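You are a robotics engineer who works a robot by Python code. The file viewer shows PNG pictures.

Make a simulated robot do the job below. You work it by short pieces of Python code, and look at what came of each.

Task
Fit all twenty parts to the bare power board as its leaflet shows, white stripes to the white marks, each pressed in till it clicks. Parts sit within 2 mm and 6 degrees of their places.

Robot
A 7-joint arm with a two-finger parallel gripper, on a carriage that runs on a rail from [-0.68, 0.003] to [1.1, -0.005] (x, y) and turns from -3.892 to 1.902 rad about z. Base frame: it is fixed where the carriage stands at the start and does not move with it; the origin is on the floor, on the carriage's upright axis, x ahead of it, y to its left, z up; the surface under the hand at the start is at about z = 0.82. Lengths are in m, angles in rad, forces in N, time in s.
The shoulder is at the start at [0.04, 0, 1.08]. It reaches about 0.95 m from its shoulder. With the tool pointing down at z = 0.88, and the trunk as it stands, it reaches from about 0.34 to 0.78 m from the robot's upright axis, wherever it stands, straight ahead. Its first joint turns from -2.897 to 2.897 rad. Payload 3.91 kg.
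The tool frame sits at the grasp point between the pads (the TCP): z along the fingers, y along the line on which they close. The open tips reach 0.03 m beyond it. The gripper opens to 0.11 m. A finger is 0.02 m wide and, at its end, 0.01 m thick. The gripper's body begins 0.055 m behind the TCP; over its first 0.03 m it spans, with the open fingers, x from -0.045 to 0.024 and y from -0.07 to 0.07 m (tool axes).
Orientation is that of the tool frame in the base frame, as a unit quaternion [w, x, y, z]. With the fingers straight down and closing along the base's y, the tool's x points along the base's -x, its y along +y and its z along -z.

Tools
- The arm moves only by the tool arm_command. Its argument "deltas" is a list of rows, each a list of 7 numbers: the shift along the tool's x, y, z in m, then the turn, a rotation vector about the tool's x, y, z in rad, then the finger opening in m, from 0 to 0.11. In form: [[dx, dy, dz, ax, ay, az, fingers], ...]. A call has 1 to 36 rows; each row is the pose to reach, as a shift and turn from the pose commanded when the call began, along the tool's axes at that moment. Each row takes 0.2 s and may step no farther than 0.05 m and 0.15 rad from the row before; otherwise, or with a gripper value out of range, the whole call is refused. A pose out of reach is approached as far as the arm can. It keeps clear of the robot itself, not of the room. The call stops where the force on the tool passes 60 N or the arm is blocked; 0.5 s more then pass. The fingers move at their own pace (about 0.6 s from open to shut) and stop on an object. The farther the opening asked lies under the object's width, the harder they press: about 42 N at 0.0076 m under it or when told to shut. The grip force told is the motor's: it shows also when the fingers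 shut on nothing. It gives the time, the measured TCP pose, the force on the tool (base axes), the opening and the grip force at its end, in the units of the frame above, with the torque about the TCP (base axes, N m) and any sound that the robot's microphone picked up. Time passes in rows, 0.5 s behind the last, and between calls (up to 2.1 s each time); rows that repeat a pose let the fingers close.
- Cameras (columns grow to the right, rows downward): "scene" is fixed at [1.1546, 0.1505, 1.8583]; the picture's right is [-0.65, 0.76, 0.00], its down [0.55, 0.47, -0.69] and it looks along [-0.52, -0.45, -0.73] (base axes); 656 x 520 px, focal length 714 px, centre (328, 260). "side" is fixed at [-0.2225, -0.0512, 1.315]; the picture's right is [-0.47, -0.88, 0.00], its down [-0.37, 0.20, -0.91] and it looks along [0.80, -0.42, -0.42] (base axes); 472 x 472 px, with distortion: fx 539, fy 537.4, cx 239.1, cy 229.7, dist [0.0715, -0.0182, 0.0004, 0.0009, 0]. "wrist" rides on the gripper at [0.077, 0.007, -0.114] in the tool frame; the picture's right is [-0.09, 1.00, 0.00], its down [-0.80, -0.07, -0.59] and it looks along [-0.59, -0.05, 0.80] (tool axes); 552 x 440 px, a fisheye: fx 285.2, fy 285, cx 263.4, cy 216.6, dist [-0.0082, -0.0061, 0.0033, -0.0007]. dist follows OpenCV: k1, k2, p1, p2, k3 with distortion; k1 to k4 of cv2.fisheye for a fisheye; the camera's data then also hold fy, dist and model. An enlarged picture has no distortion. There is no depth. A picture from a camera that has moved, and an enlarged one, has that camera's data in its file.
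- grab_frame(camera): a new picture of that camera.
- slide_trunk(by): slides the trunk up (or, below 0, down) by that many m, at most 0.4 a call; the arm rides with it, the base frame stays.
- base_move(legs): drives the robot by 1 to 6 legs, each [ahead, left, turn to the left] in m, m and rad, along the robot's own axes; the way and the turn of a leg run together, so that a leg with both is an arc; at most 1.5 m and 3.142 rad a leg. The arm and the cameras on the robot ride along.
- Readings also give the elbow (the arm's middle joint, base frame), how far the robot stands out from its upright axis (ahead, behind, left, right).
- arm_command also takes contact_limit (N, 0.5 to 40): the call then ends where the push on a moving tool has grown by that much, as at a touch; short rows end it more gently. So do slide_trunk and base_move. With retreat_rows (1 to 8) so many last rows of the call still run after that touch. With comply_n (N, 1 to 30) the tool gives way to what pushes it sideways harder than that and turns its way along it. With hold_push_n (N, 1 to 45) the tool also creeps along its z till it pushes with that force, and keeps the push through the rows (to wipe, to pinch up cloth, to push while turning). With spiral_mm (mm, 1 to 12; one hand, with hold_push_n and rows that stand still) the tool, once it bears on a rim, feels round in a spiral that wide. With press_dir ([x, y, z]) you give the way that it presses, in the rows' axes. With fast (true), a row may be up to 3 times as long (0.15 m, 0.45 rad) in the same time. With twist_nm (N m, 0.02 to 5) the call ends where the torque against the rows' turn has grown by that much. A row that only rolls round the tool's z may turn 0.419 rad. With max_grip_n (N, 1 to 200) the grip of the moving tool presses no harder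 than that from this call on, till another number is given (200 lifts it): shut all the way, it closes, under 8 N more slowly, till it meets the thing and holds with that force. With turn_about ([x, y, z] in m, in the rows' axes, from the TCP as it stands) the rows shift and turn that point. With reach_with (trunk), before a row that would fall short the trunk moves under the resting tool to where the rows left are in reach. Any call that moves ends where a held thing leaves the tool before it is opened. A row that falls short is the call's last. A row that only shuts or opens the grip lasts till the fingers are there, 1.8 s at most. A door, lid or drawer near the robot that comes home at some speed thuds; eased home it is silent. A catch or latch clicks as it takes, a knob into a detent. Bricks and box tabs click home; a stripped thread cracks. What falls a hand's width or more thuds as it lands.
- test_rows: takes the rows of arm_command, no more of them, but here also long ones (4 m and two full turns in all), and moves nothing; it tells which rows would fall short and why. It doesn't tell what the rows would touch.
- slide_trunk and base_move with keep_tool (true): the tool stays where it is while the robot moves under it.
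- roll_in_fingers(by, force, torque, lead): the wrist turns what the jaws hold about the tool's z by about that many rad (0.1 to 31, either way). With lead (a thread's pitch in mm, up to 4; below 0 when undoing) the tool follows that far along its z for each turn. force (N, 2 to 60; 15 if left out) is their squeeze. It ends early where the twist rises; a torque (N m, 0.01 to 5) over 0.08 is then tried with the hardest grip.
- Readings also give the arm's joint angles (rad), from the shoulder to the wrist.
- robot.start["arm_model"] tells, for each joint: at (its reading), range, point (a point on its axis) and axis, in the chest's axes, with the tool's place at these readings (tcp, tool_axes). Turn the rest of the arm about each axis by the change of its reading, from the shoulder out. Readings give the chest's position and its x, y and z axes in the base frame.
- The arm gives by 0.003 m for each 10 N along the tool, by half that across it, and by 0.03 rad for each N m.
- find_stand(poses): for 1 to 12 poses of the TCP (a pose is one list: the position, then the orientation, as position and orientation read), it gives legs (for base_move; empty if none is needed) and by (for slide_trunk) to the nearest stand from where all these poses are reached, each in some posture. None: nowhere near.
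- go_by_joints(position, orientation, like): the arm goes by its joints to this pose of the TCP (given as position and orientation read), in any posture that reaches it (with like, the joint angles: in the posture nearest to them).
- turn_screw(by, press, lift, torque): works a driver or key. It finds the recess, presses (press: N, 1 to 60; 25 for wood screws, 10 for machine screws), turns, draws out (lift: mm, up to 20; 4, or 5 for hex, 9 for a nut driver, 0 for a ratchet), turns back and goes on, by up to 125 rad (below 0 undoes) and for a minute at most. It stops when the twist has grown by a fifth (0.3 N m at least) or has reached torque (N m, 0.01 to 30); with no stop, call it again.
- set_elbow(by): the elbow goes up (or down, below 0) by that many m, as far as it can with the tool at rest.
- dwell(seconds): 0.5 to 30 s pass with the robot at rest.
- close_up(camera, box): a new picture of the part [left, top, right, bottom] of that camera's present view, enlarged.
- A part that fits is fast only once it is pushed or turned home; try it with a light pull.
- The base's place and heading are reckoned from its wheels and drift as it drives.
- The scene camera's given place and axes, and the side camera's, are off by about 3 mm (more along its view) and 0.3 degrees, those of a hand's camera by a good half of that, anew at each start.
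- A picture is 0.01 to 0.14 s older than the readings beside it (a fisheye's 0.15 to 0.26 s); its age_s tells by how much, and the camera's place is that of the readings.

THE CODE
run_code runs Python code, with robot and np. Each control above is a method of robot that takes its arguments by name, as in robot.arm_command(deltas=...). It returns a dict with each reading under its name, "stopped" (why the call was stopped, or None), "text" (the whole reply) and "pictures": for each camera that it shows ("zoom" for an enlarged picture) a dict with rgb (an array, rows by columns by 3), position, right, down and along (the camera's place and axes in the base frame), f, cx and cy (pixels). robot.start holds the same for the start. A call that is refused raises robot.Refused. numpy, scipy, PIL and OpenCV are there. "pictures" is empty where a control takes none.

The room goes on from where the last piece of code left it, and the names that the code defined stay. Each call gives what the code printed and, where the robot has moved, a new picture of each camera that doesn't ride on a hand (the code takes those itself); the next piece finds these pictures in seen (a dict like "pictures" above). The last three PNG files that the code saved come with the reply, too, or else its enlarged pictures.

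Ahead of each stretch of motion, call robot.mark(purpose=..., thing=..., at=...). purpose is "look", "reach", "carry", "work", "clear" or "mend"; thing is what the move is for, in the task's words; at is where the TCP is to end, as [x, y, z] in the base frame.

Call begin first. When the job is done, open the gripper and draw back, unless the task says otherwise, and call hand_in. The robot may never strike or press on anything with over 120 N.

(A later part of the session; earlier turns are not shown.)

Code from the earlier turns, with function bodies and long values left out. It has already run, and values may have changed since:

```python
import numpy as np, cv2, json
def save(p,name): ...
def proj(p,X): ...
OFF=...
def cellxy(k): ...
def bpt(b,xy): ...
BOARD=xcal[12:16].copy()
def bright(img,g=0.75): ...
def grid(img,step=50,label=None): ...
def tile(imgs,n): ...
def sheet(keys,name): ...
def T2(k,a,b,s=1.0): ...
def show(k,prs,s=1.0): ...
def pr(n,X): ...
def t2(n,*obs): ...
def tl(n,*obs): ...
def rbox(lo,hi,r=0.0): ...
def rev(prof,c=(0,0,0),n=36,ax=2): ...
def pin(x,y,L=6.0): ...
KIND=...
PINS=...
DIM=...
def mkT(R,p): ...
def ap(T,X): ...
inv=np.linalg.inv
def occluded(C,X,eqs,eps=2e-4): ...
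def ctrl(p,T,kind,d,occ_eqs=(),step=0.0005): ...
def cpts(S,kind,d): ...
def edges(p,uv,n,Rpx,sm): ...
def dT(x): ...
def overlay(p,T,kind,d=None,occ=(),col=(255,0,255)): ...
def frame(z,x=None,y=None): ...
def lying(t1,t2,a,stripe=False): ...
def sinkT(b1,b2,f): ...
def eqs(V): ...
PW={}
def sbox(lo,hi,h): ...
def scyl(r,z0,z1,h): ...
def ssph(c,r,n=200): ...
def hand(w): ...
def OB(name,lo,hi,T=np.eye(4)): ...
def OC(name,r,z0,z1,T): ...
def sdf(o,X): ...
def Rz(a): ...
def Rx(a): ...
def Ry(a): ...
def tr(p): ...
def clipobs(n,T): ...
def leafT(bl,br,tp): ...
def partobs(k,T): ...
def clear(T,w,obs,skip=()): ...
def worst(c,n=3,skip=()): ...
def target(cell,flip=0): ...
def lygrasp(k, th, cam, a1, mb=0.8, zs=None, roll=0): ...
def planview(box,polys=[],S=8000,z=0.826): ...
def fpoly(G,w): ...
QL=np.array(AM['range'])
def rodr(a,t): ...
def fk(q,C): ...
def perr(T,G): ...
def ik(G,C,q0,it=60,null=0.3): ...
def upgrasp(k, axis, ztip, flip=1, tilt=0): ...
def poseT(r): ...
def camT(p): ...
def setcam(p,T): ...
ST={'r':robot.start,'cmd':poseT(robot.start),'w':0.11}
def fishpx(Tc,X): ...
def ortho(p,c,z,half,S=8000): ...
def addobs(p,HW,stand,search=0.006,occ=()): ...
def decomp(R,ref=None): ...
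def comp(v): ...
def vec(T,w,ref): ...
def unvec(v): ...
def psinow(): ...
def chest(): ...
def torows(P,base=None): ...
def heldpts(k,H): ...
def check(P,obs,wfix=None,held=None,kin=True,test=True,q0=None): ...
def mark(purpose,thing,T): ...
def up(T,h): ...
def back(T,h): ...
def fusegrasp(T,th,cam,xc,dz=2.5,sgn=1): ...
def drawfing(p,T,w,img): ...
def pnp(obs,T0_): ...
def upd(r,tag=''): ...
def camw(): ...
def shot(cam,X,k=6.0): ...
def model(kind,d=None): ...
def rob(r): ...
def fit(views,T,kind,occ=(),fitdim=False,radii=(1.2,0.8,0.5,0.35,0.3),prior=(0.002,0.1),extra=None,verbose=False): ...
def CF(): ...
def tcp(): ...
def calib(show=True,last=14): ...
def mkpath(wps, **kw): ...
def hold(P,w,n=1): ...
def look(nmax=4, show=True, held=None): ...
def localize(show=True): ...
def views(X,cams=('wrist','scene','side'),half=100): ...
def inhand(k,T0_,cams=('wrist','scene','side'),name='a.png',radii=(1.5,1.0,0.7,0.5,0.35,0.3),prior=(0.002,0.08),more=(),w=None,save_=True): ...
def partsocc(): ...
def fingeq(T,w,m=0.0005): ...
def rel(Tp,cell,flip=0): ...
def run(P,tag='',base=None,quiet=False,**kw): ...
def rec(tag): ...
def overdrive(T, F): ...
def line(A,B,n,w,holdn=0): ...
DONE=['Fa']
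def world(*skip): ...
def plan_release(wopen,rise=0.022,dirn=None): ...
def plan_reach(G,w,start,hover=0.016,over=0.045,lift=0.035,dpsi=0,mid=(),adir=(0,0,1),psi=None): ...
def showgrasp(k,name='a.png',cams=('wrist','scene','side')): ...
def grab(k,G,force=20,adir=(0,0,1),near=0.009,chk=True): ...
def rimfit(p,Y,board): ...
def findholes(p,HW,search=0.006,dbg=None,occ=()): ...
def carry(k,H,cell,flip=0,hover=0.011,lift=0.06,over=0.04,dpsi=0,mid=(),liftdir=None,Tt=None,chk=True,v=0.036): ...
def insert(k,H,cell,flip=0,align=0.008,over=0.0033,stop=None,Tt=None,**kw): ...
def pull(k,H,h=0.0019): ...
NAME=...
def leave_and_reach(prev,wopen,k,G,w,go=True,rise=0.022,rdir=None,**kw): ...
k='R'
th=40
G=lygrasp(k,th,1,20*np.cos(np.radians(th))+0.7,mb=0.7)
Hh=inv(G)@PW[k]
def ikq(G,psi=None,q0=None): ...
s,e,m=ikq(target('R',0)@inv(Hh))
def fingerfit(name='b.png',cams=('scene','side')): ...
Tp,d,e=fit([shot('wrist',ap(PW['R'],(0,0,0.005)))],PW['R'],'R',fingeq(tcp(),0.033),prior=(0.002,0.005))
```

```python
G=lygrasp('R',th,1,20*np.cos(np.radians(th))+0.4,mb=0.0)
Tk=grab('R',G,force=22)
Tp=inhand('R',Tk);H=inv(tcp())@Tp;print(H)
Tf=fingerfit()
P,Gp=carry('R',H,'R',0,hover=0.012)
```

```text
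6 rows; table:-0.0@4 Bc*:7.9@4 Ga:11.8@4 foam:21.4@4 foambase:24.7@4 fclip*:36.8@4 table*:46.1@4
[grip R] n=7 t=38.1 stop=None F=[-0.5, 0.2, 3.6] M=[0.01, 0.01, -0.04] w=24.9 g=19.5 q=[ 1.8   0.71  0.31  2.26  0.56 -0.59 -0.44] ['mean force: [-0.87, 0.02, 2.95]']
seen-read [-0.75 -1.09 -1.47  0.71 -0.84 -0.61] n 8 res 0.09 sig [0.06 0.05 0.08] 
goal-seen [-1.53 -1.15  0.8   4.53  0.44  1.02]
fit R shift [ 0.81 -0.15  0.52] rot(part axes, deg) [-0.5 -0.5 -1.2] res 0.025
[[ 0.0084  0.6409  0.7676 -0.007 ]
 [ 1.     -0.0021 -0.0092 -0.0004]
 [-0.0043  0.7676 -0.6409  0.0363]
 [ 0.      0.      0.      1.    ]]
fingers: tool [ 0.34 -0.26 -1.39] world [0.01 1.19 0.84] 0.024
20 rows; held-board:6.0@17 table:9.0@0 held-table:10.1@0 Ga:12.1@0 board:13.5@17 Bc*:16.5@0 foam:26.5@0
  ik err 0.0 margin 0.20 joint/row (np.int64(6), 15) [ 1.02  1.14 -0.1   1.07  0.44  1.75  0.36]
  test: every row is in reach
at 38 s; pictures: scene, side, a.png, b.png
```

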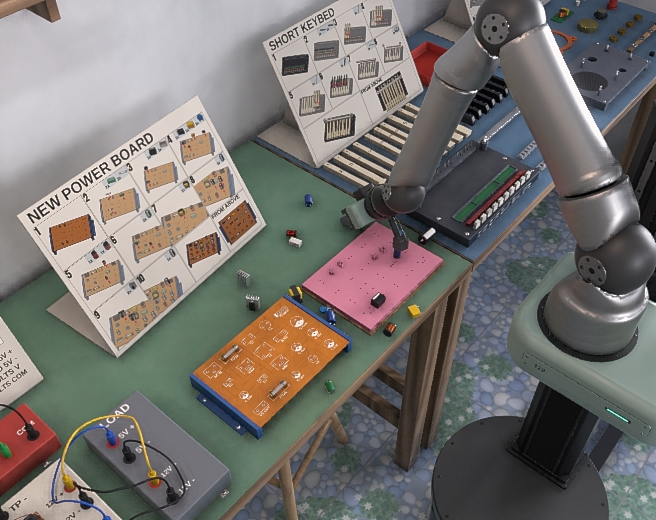

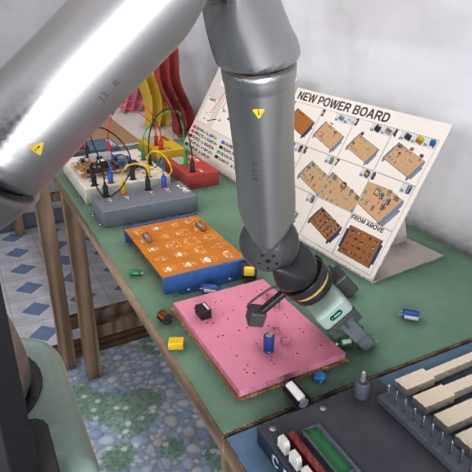

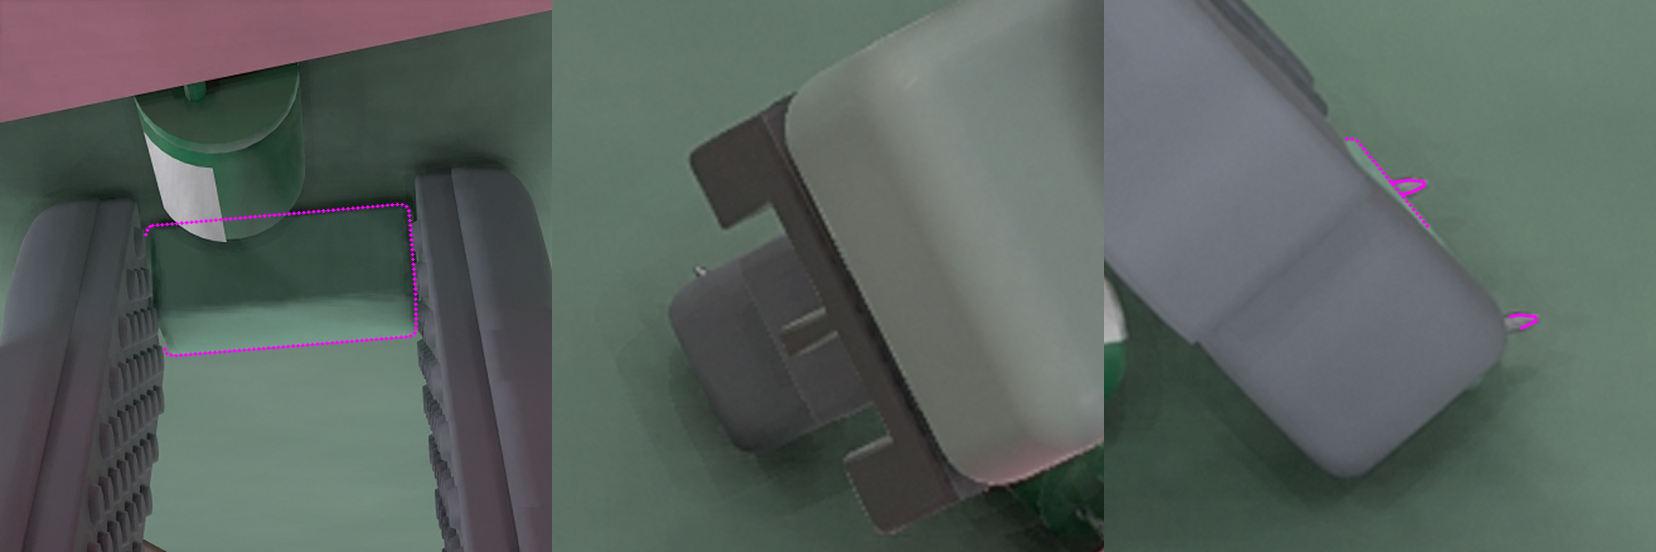

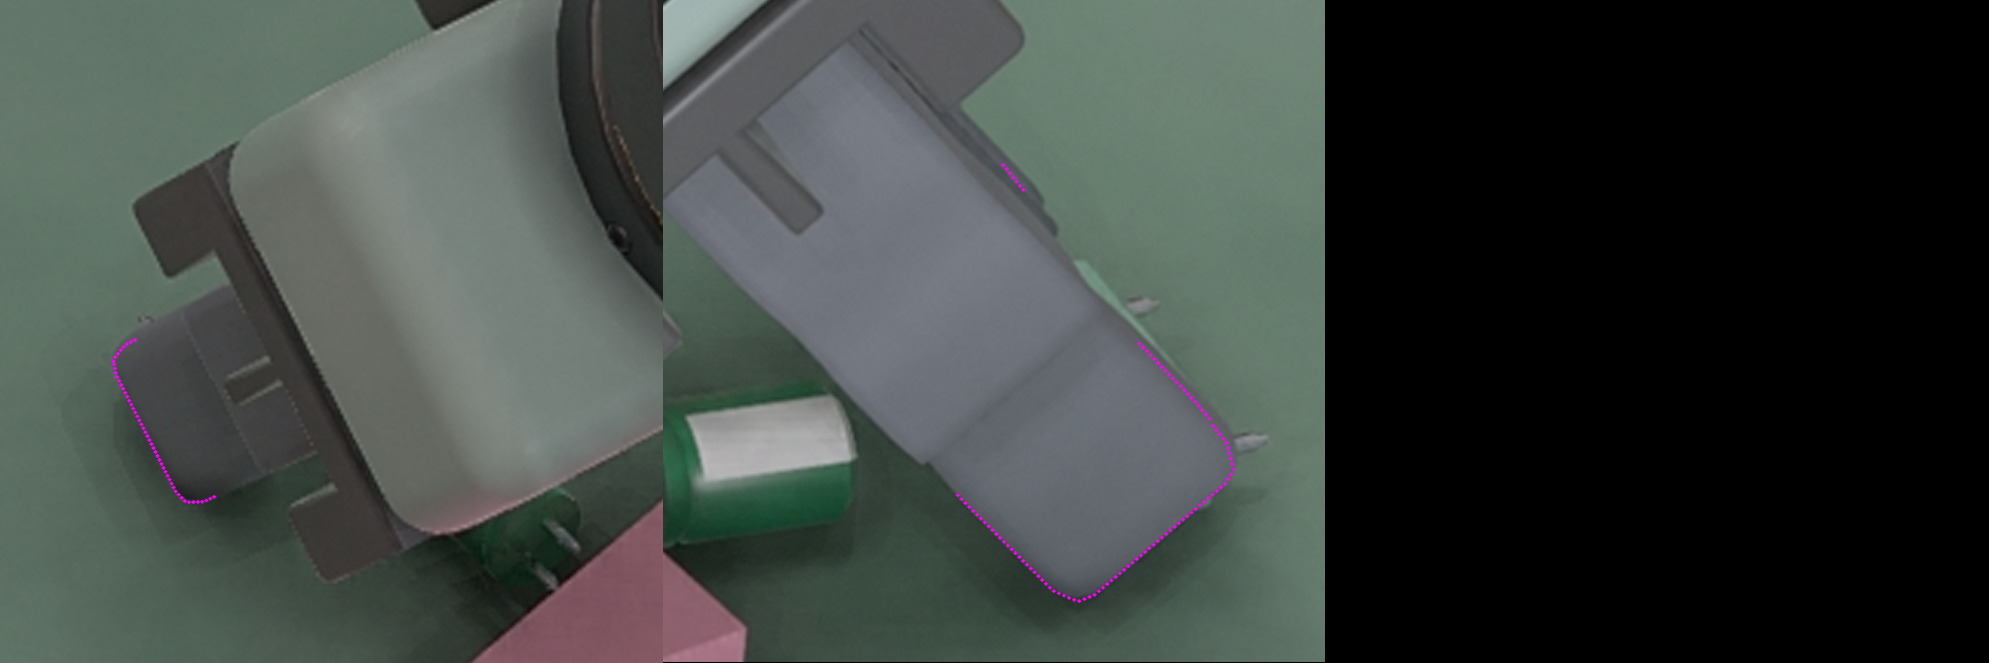

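```python
def drawholes(p,cell,img):
    for x,y in OFF.get(cell,[]):
        c=bpt(BOARD,cellxy(cell)+np.array([x,y])/1000);t=np.linspace(0,2*np.pi,24);uv=proj(p,c+0.00114*np.c_[np.cos(t),np.sin(t),0*t])
        cv2.polylines(img,[np.round(uv*16).astype(np.int32)],True,(0,255,255),1,cv2.LINE_AA,4)
    return img
def hovercheck(k,H,cell,flip=0,**kw):
    look(held=(k,H));rec('hover '+cell)
    Tp=inhand(k,tcp()@H,save_=False,**kw);H=inv(tcp())@Tp;D=rel(Tp,cell,flip)
    print('pin tips off holes',[((ap(D,(x/1000,y/1000,-0.006))-(x/1000,y/1000,0))*1000).round(2) for x,y in PINS[KIND[k]]])
    save(tile([drawholes(v,cell,overlay(v,Tp,KIND[k],None,ST['oc'])) for v in ST['vs']],3),'a.png');return H
mark('carry',NAME['R'],Gp);r=run(P,'carry R')
H=hovercheck('R',H,'R')
```

```text
[carry R] n=20 t=42.9 stop=None F=[0.6, 0.0, -0.3] M=[0.02, -0.02, -0.01] w=24.9 g=19.4 q=[ 1.54  1.43  1.13  1.07  2.64 -1.78 -2.17] ['mean force: [0.08, 0.13, 0.07]']
seen-read [ 0.66 -0.55 -0.68 -0.66 -1.01 -0.53] n 37 res 0.06 sig [0.07 0.04 0.05] 
goal-seen [ 1.09 -1.34 -0.44 -5.32  0.58 -1.44]
fit R shift [ 0.2   0.19 -0.72] rot(part axes, deg) [-1.   0.6  0.2] res 0.035
part in place frame: mm [-0.91  1.67 11.85] deg [-0.7  0.6  0.3]
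pin tips off holes [array([-0.98,  1.65,  5.74]), array([-0.97,  1.55,  5.96])]
at 43 s; pictures: scene, side, a.png
```

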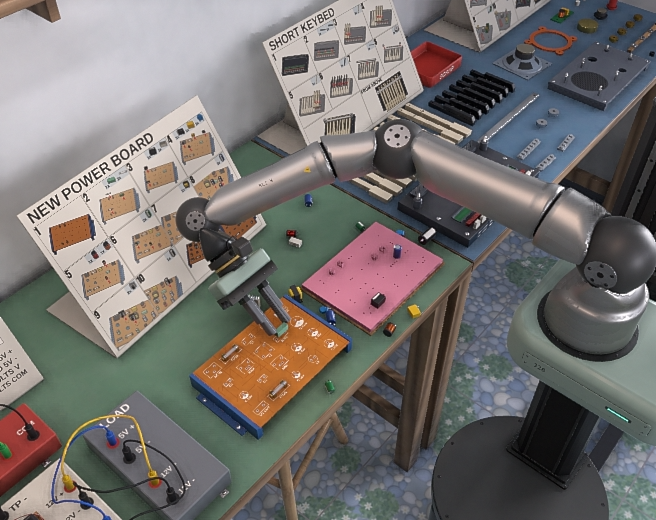

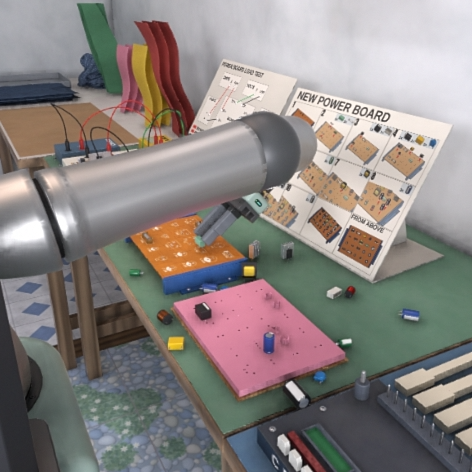

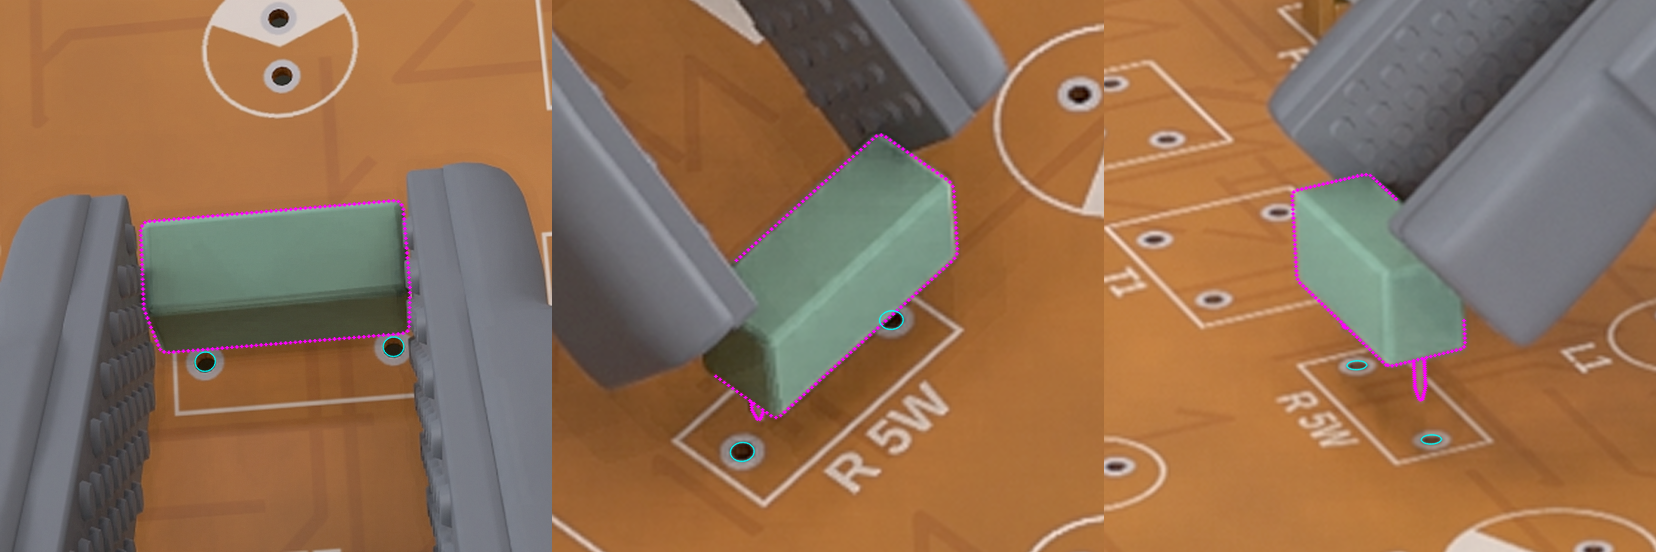

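```python
r=insert('R',H,'R',align=0.0085,stop=0.003)
H2=hovercheck('R',H,'R')
```

```text
[insert R] n=7 t=44.4 stop=None F=[-0.3, 0.0, 3.9] M=[0.12, 0.02, 0.0] w=24.9 g=20.1 q=[ 1.54  1.45  1.13  1.04  2.65 -1.78 -2.18] ['mean force: [-0.18, 0.27, 3.5]']
seen-read [ 0.48 -0.72 -1.99 -0.32 -0.44 -0.18] n 34 res 0.08 sig [0.06 0.04 0.06] 
goal-seen [-0.31  0.31 -1.82 -3.68 -3.88  0.52]
fit R shift [-0.01  0.06  0.1 ] rot(part axes, deg) [ 0.7  0.  -0. ] res 0.045
part in place frame: mm [ 0.2  -0.14  5.01] deg [ 0.9  0.3 -0. ]
pin tips off holes [array([ 0.18, -0.05, -1.04]), array([ 0.18, -0.04, -0.94])]
at 44 s; pictures: scene, side, a.png
```

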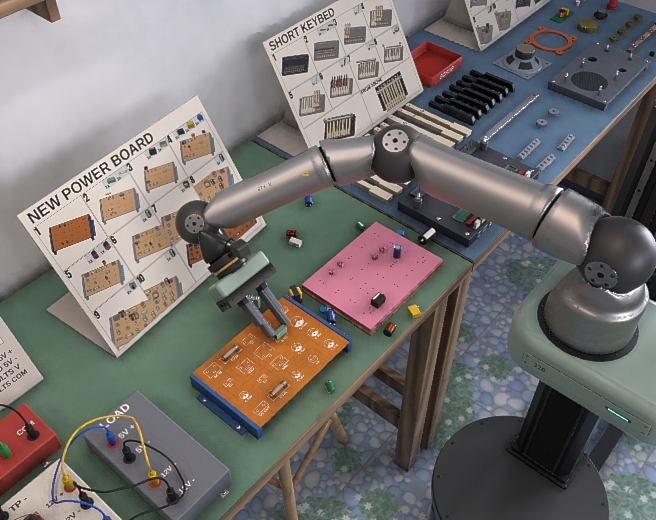

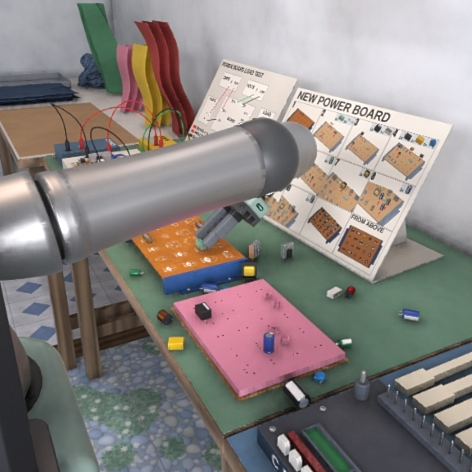

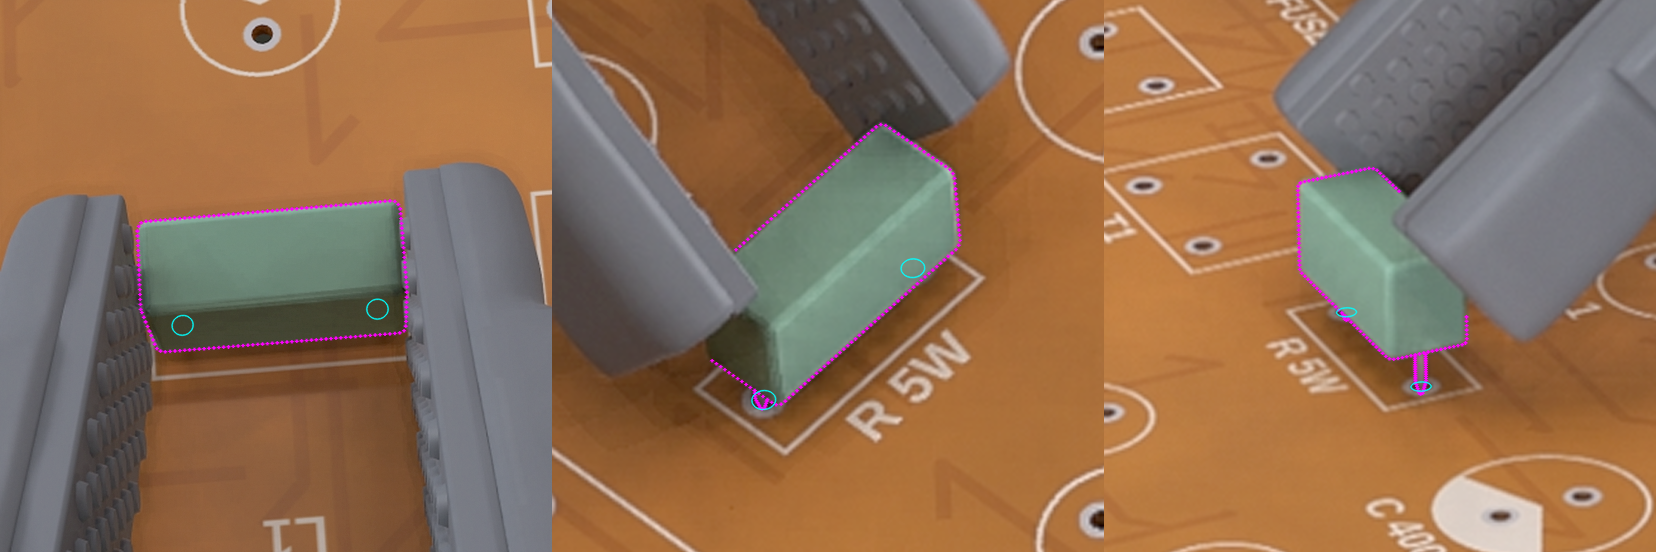

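```python
def press(k,to,v=0.0018,**kw):
    cmd=ST['goal'];end=up(ST['Gp'],-to);n=max(1,int(np.ceil(np.linalg.norm((end-cmd)[:3,3])/v)));mark('work',NAME[KIND[k]],ST['Gp'])
    return run(line(cmd,end,n,ST['w'],2),'press '+k,base=cmd,**kw)
r=press('R',0.0035)
H2=hovercheck('R',H2,'R')
```

```text
[press R] n=6 t=45.7 stop=None F=[-0.1, 1.4, 7.7] M=[0.23, -0.03, -0.02] w=24.9 g=19.7 q=[ 1.53  1.46  1.13  1.03  2.64 -1.78 -2.18] ['mean force: [0.41, 1.53, 7.06]', 'heard: snap']
seen-read [ 0.98 -0.64 -1.45  0.51 -0.89 -0.85] n 36 res 0.09 sig [0.05 0.04 0.04] 
goal-seen [ 0.07  0.39 -3.35 -7.14 -2.27  0.4 ]
fit R shift [0.01 0.04 0.11] rot(part axes, deg) [ 0.3 -0.1  0. ] res 0.027
part in place frame: mm [-0.12 -0.09  0.24] deg [1.4 0.1 0. ]
pin tips off holes [array([-0.13,  0.06, -5.78]), array([-0.13,  0.06, -5.74])]
at 46 s; pictures: scene, side, a.png
```

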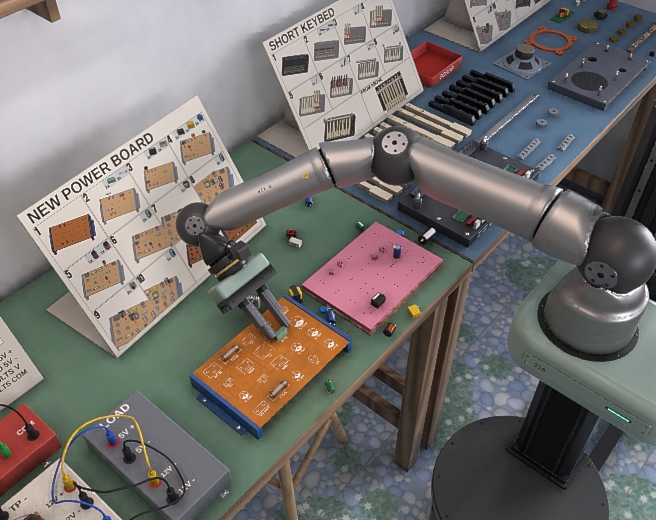

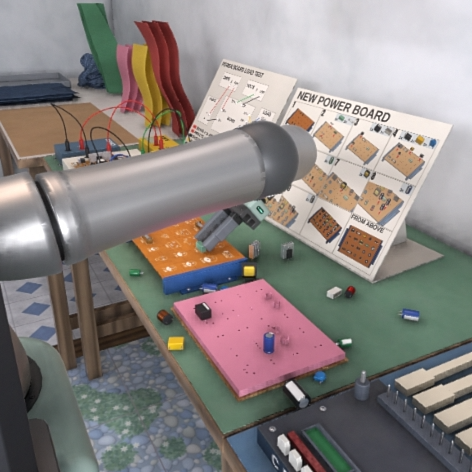

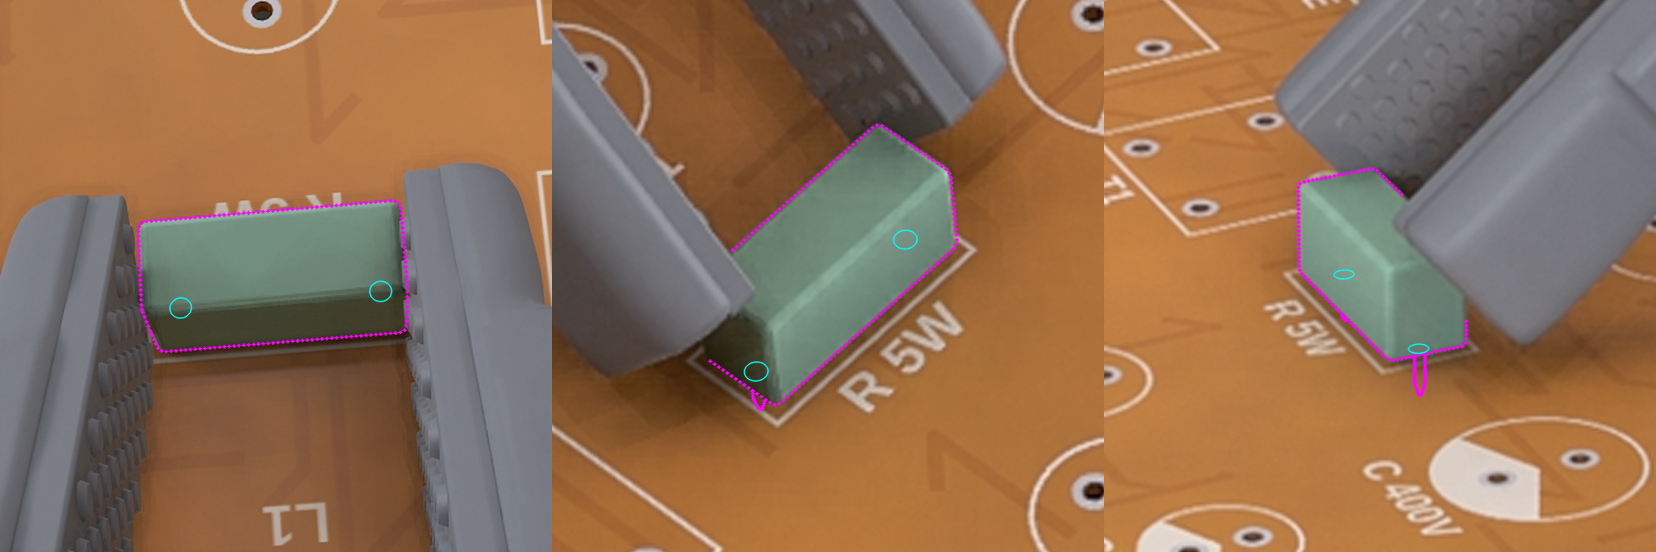

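```python
ST['psi']=-1.6
def psinow():
    ST['psi']=decomp(tcp()[:3,:3],ST['psi'])[2];return ST['psi']
_run=run
def run(P,tag='',**kw):
    r=_run(P,tag,**kw);ST['psi']=float(np.array(P)[-1][5]);return r
def pull(k,H,h=0.0021):
    cmd=ST['goal'];r=run(line(cmd,up(ST['Gp'],h),2,0,3),'pull '+k,base=cmd);look(held=(k,H),show=False);return r
r=pull('R',H2);Tp=inhand('R',tcp()@H2,save_=False);rel(Tp,'R')
PW['R']=Tp;DONE.append('R')
k='AC';G=upgrasp(k,1,5,flip=-1);Hh=inv(G)@PW[k];print(decomp(G[:3,:3]),worst(clear(G,0.026,world(k)),4),worst(clear(target('AC')@inv(Hh),0.024,world(k)),4))
_=leave_and_reach('R',0.031,k,G,0.026,go=False,psi=-3.1,hover=0.016)
G0=upgrasp(k,1,5,flip=1)
_=leave_and_reach('R',0.031,k,G0,0.026,go=False,psi=0,hover=0.016)
```

```text
[pull R] n=5 t=46.8 stop=None F=[-0.5, 0.5, -5.7] M=[-0.15, 0.0, -0.01] w=24.9 g=19.9 q=[ 1.54  1.45  1.13  1.05  2.64 -1.78 -2.18] ['mean force: [-0.07, 0.04, -6.35]']
fit R shift [ 0.01 -0.08  0.12] rot(part axes, deg) [-0.1  0.1  0. ] res 0.038
part in place frame: mm [-0.13 -0.16  1.51] deg [0.7 0.4 0. ]
[ 0.      0.     -3.1264] ['foam:6.1', 'foambase:16.4', 'table:19.9', 'L1:21.9'] ['board:4.8', 'rail:16.1', 'clip:17.0', 'Fa:19.2']
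24 rows; board:4.4@0 AC:6.7@21 foam:22.1@21 Sb*:28.0@0 L1:31.4@21 foambase:32.4@21 table:34.3@0
  ik err 0.0 margin 0.18 joint/row (np.int64(6), 3) [ 1.92  0.61  0.85  2.33  2.23 -0.58 -0.37]
  test: every row is in reach
24 rows; board:4.4@0 AC:6.7@21 foam:22.1@21 Sb*:28.0@0 L1:31.4@21 foambase:32.4@21 table:34.3@0
  ik err 38.4 margin 0.00 joint/row (np.int64(7), 16) [ 2.3   1.45  1.54  2.33  1.63 -1.46 -3.  ]
  test: would fall short: row 19, 20, 21, 22, 23, 24 (row 19: joint 6, 7 at its end (1 is at the shoulder); short by 0.01 m and 0.07 rad; another posture of the arm reaches the last pose; with reach_with the robot looks for a place from which the rows are in reach)
at 47 s; pictures: scene, side, 357_zoom.png, 358_zoom.png, 359_zoom.png
```

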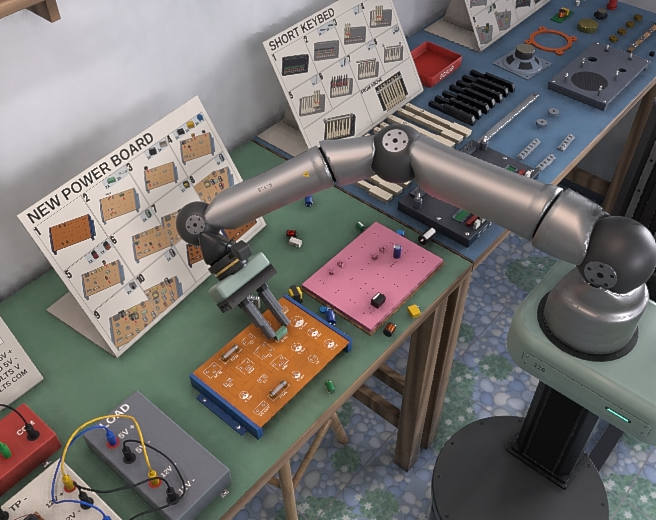

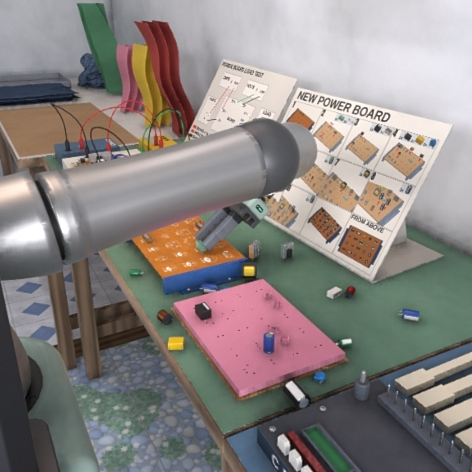

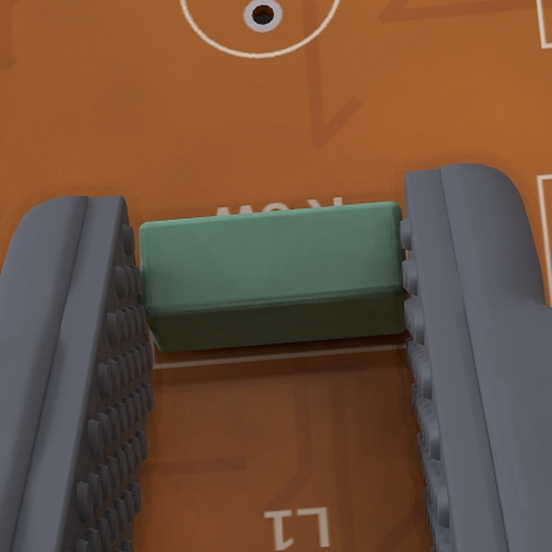

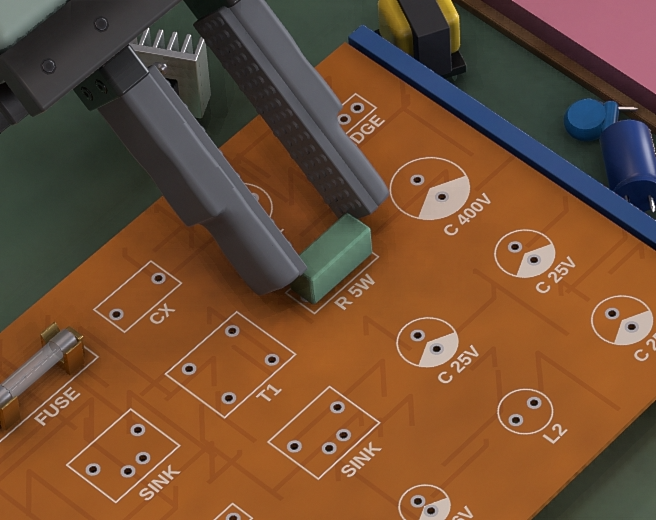

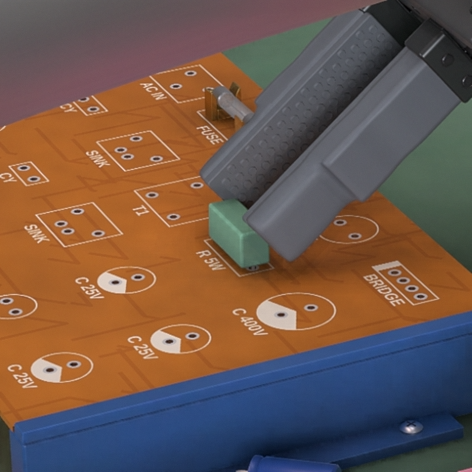

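```python
r=press('R',0.004)
H2=hovercheck('R',H2,'R')
```

```text
[press R] n=6 t=48.1 stop=None F=[-1.5, 1.5, 5.7] M=[0.17, 0.02, 0.02] w=24.9 g=19.6 q=[ 1.53  1.46  1.13  1.03  2.64 -1.78 -2.18] ['mean force: [-1.2, 0.24, 5.89]']
seen-read [ 0.03 -0.51 -0.76 -1.96 -0.12 -0.65] n 36 res 0.1 sig [0.05 0.04 0.04] 
goal-seen [-0.18  0.42 -4.23 -6.48 -3.01  0.12]
fit R shift [-0.    0.04 -0.19] rot(part axes, deg) [-0.2  0.1  0. ] res 0.027
part in place frame: mm [ 0.1  -0.1   0.41] deg [1.2 0.2 0.1]
pin tips off holes [array([ 0.07,  0.04, -5.63]), array([ 0.07,  0.02, -5.55])]
at 48 s; pictures: scene, side, a.png
```

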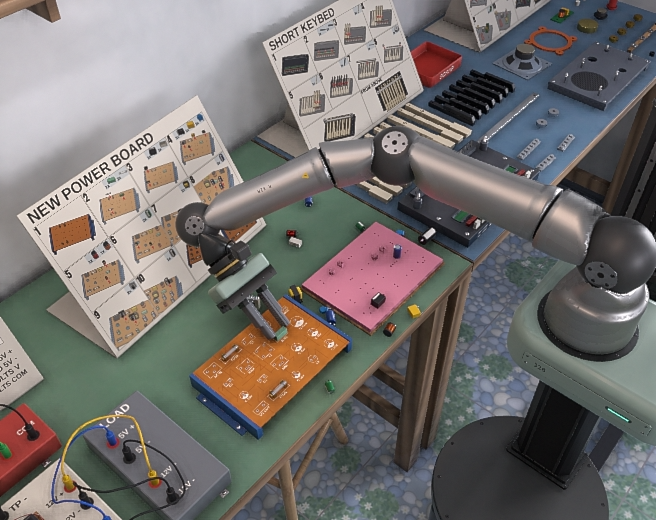

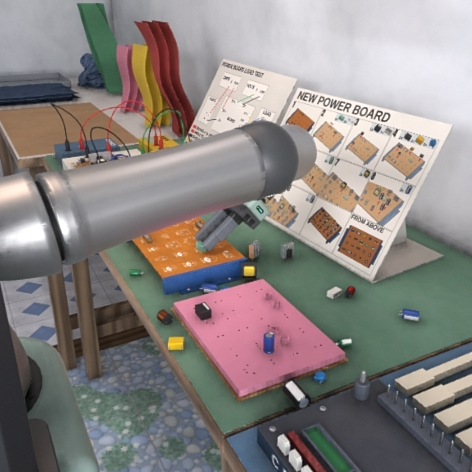

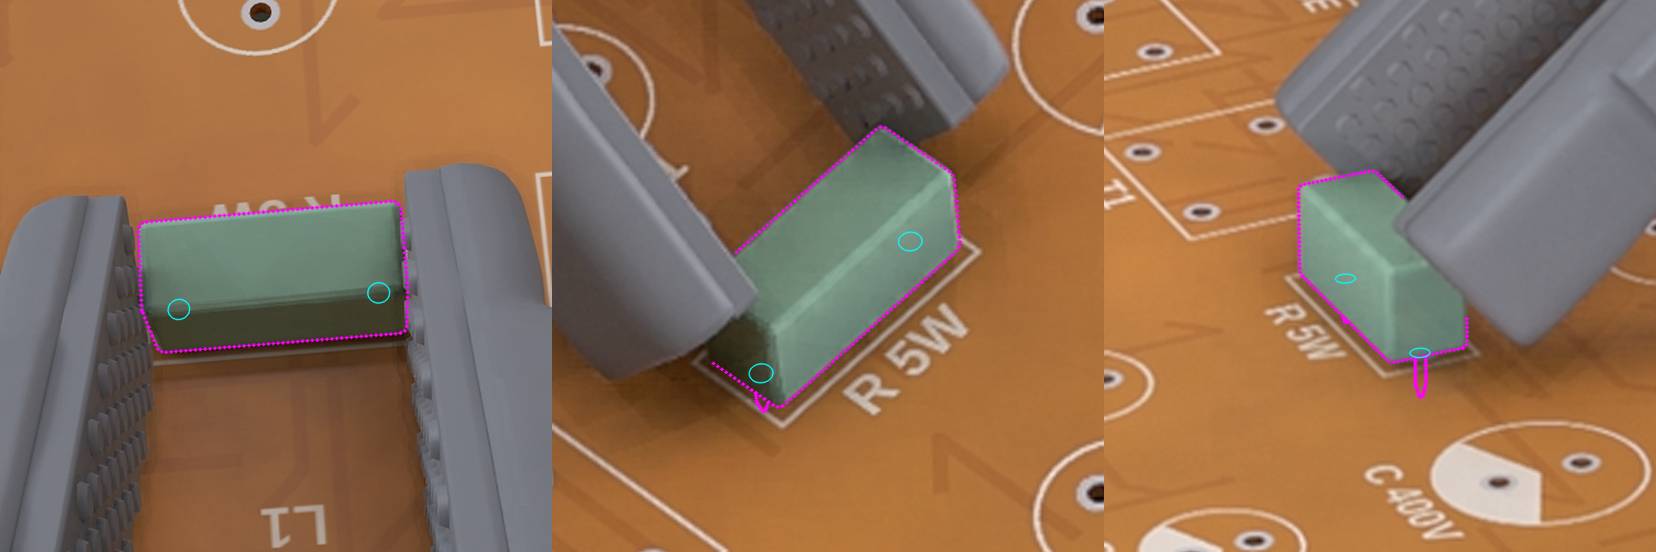

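```python
r=press('R',0.0068,v=0.0014)
H2=hovercheck('R',H2,'R')
```

```text
[press R] n=5 t=49.2 stop=None F=[-0.1, 1.4, 13.2] M=[0.37, 0.01, 0.04] w=24.9 g=19.6 q=[ 1.53  1.47  1.13  1.03  2.64 -1.79 -2.19] ['mean force: [0.18, 0.73, 12.84]']
seen-read [ 0.89 -0.17 -1.75 -2.38  0.69  1.63] n 33 res 0.08 sig [0.06 0.04 0.06] 
goal-seen [ -0.17   0.62  -6.39 -12.52  -0.47  -0.13]
fit R shift [-0.01  0.02  0.25] rot(part axes, deg) [ 0.5 -0.  -0. ] res 0.03
part in place frame: mm [ 0.15 -0.11  0.16] deg [2.1 0.  0.1]
pin tips off holes [array([ 0.14,  0.12, -5.84]), array([ 0.14,  0.1 , -5.83])]
at 49 s; pictures: scene, side, a.png
```

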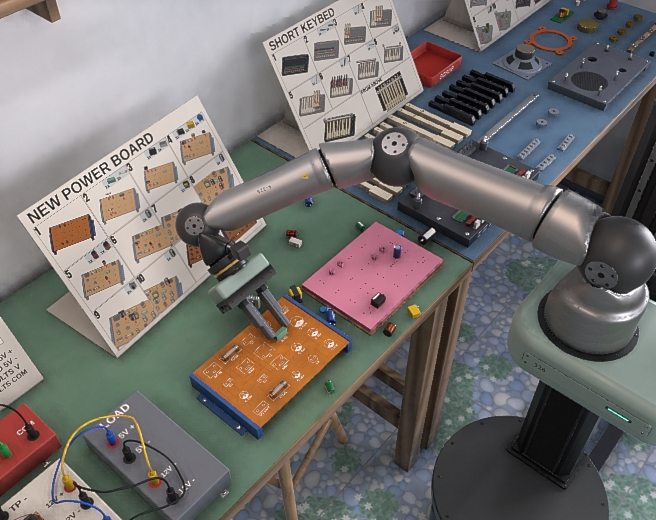

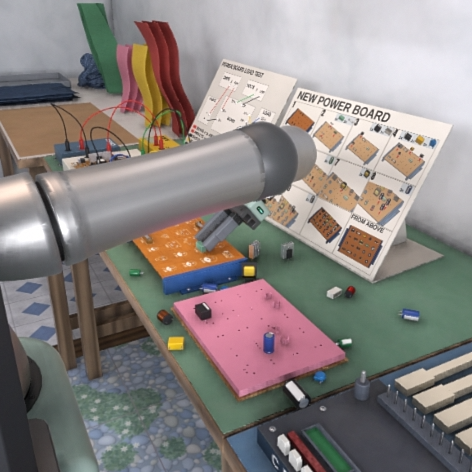

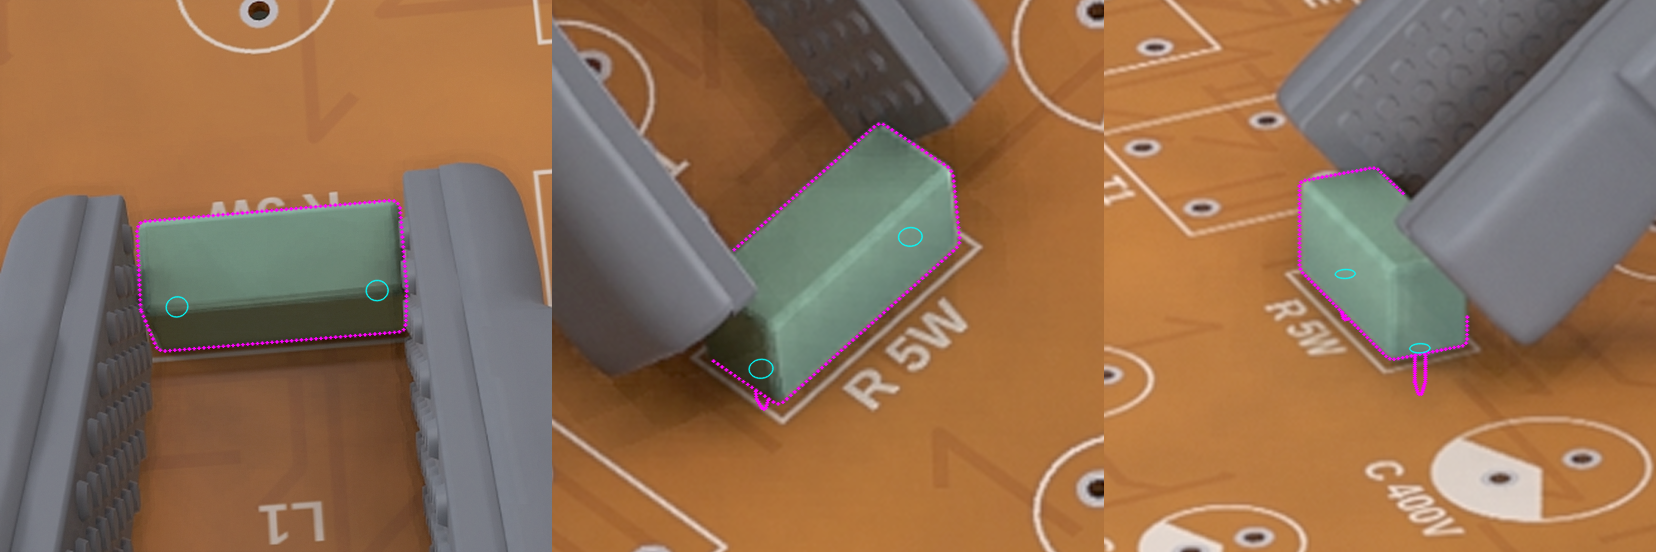

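```python
cmd=ST['goal'];mark('mend',NAME['R'],ST['Gp'])
r=run(line(cmd,up(ST['Gp'],0.0072),5,0,3),'lift R',base=cmd)
H2=hovercheck('R',H2,'R')
```

```text
[lift R] n=8 t=50.9 stop=None F=[-0.6, -0.2, 0.0] M=[0.02, -0.02, 0.0] w=24.9 g=19.7 q=[ 1.54  1.45  1.14  1.05  2.64 -1.78 -2.17] ['mean force: [0.3, 0.09, 0.1]', 'heard: pop']
seen-read [ 0.62  0.33 -0.67  0.39  0.49 -0.78] n 36 res 0.1 sig [0.07 0.04 0.06] 
goal-seen [ 0.02  0.29 -1.39 -1.08 -4.01  1.62]
fit R shift [ 0.07  0.05 -0.33] rot(part axes, deg) [-0.3 -0.1 -0.1] res 0.046
part in place frame: mm [-0.04 -0.05  8.55] deg [ 1.1  0.1 -0.1]
pin tips off holes [array([-0.05,  0.04,  2.54]), array([-0.05,  0.08,  2.57])]
at 51 s; pictures: scene, side, a.png
```

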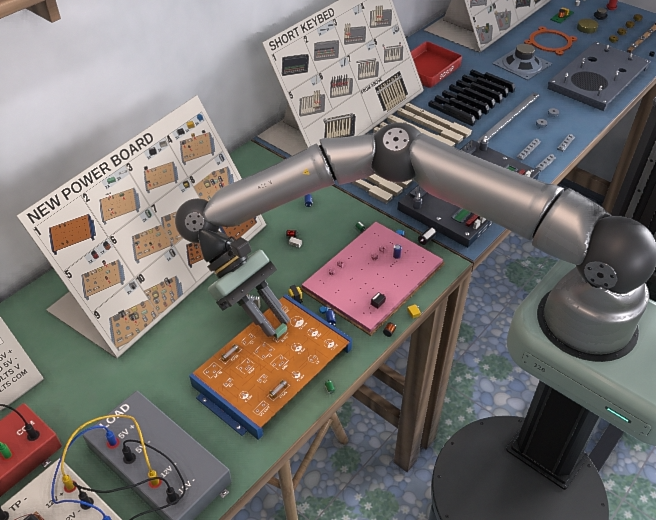

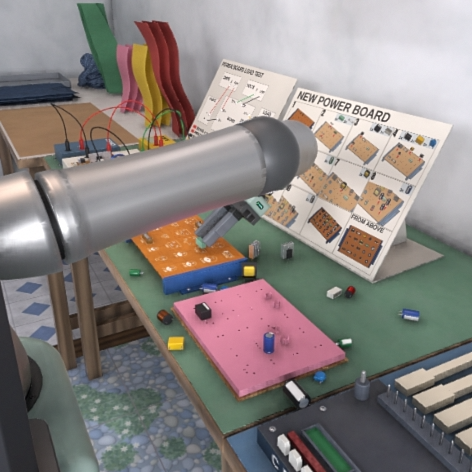

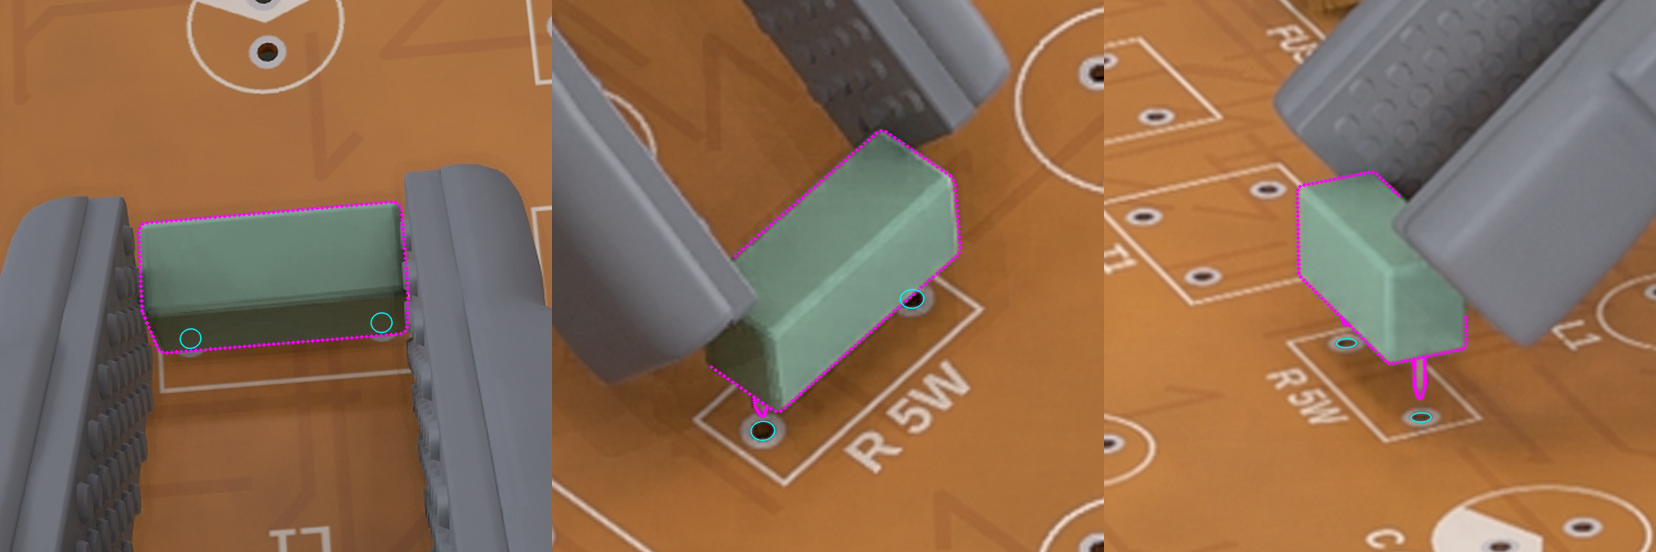

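```python
def meanF(r): return np.array(r.get('mean force',r['ft_force']))
def pull(k,H,want=1.5):
    for it in range(2):
        F=meanF(ST['r'])[2]
        if F<-0.9: break
        cmd=ST['goal'];h=(F+want)/3200;r=run(line(cmd,up(cmd,h),2 if h>0.002 else 1,ST['w'],2),'pull '+k,base=cmd)
        if 'pop' in r['text']: break
    return ST['r']
def seat(k,H,cell,flip=0,over=0.004,align=0.0085,**kw):
    r=insert(k,H,cell,flip,align=align,over=over,**kw);ok='snap' in r['text']
    if ok: r=pull(k,H);ok='pop' not in r['text']
    H=hovercheck(k,H,cell,flip);print('SEATED' if ok else 'NOT SEATED')
    if ok: PW[k]=tcp()@H;DONE.append(k)
    return H
PW['R']=None;DONE.remove('R')
H2=seat('R',H2,'R',align=0.007,over=0.0036)
```

```text
[insert R] n=9 t=52.8 stop=None F=[-0.2, 0.3, 12.0] M=[0.31, -0.02, 0.04] w=24.9 g=19.9 q=[ 1.54  1.46  1.13  1.05  2.63 -1.77 -2.18] ['mean force: [0.74, 1.29, 11.65]', 'heard: snap']
[pull R] n=4 t=53.7 stop=None F=[0.4, 0.0, 3.0] M=[0.05, -0.01, -0.01] w=24.9 g=19.5 q=[ 1.54  1.45  1.13  1.06  2.63 -1.76 -2.18] ['mean force: [0.31, 0.06, 2.52]']
[pull R] n=3 t=54.4 stop=None F=[0.2, 0.1, -0.5] M=[-0.04, -0.03, 0.01] w=24.9 g=19.1 q=[ 1.54  1.45  1.13  1.06  2.63 -1.76 -2.18] ['mean force: [0.09, 0.24, 0.02]']
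seen-read [ 0.04  0.62 -1.52 -1.12  0.33 -1.75] n 36 res 0.08 sig [0.05 0.04 0.04] 
goal-seen [-0.1   0.16  1.98 -0.96  1.74  0.87]
fit R shift [-0.1   0.05  0.28] rot(part axes, deg) [0.7 0.1 0.1] res 0.035
part in place frame: mm [ 0.07 -0.08  0.09] deg [ 0.7 -0.   0. ]
pin tips off holes [array([ 0.08,  0.  , -5.91]), array([ 0.08, -0.  , -5.92])]
SEATED
at 54 s; pictures: scene, side, a.png
```

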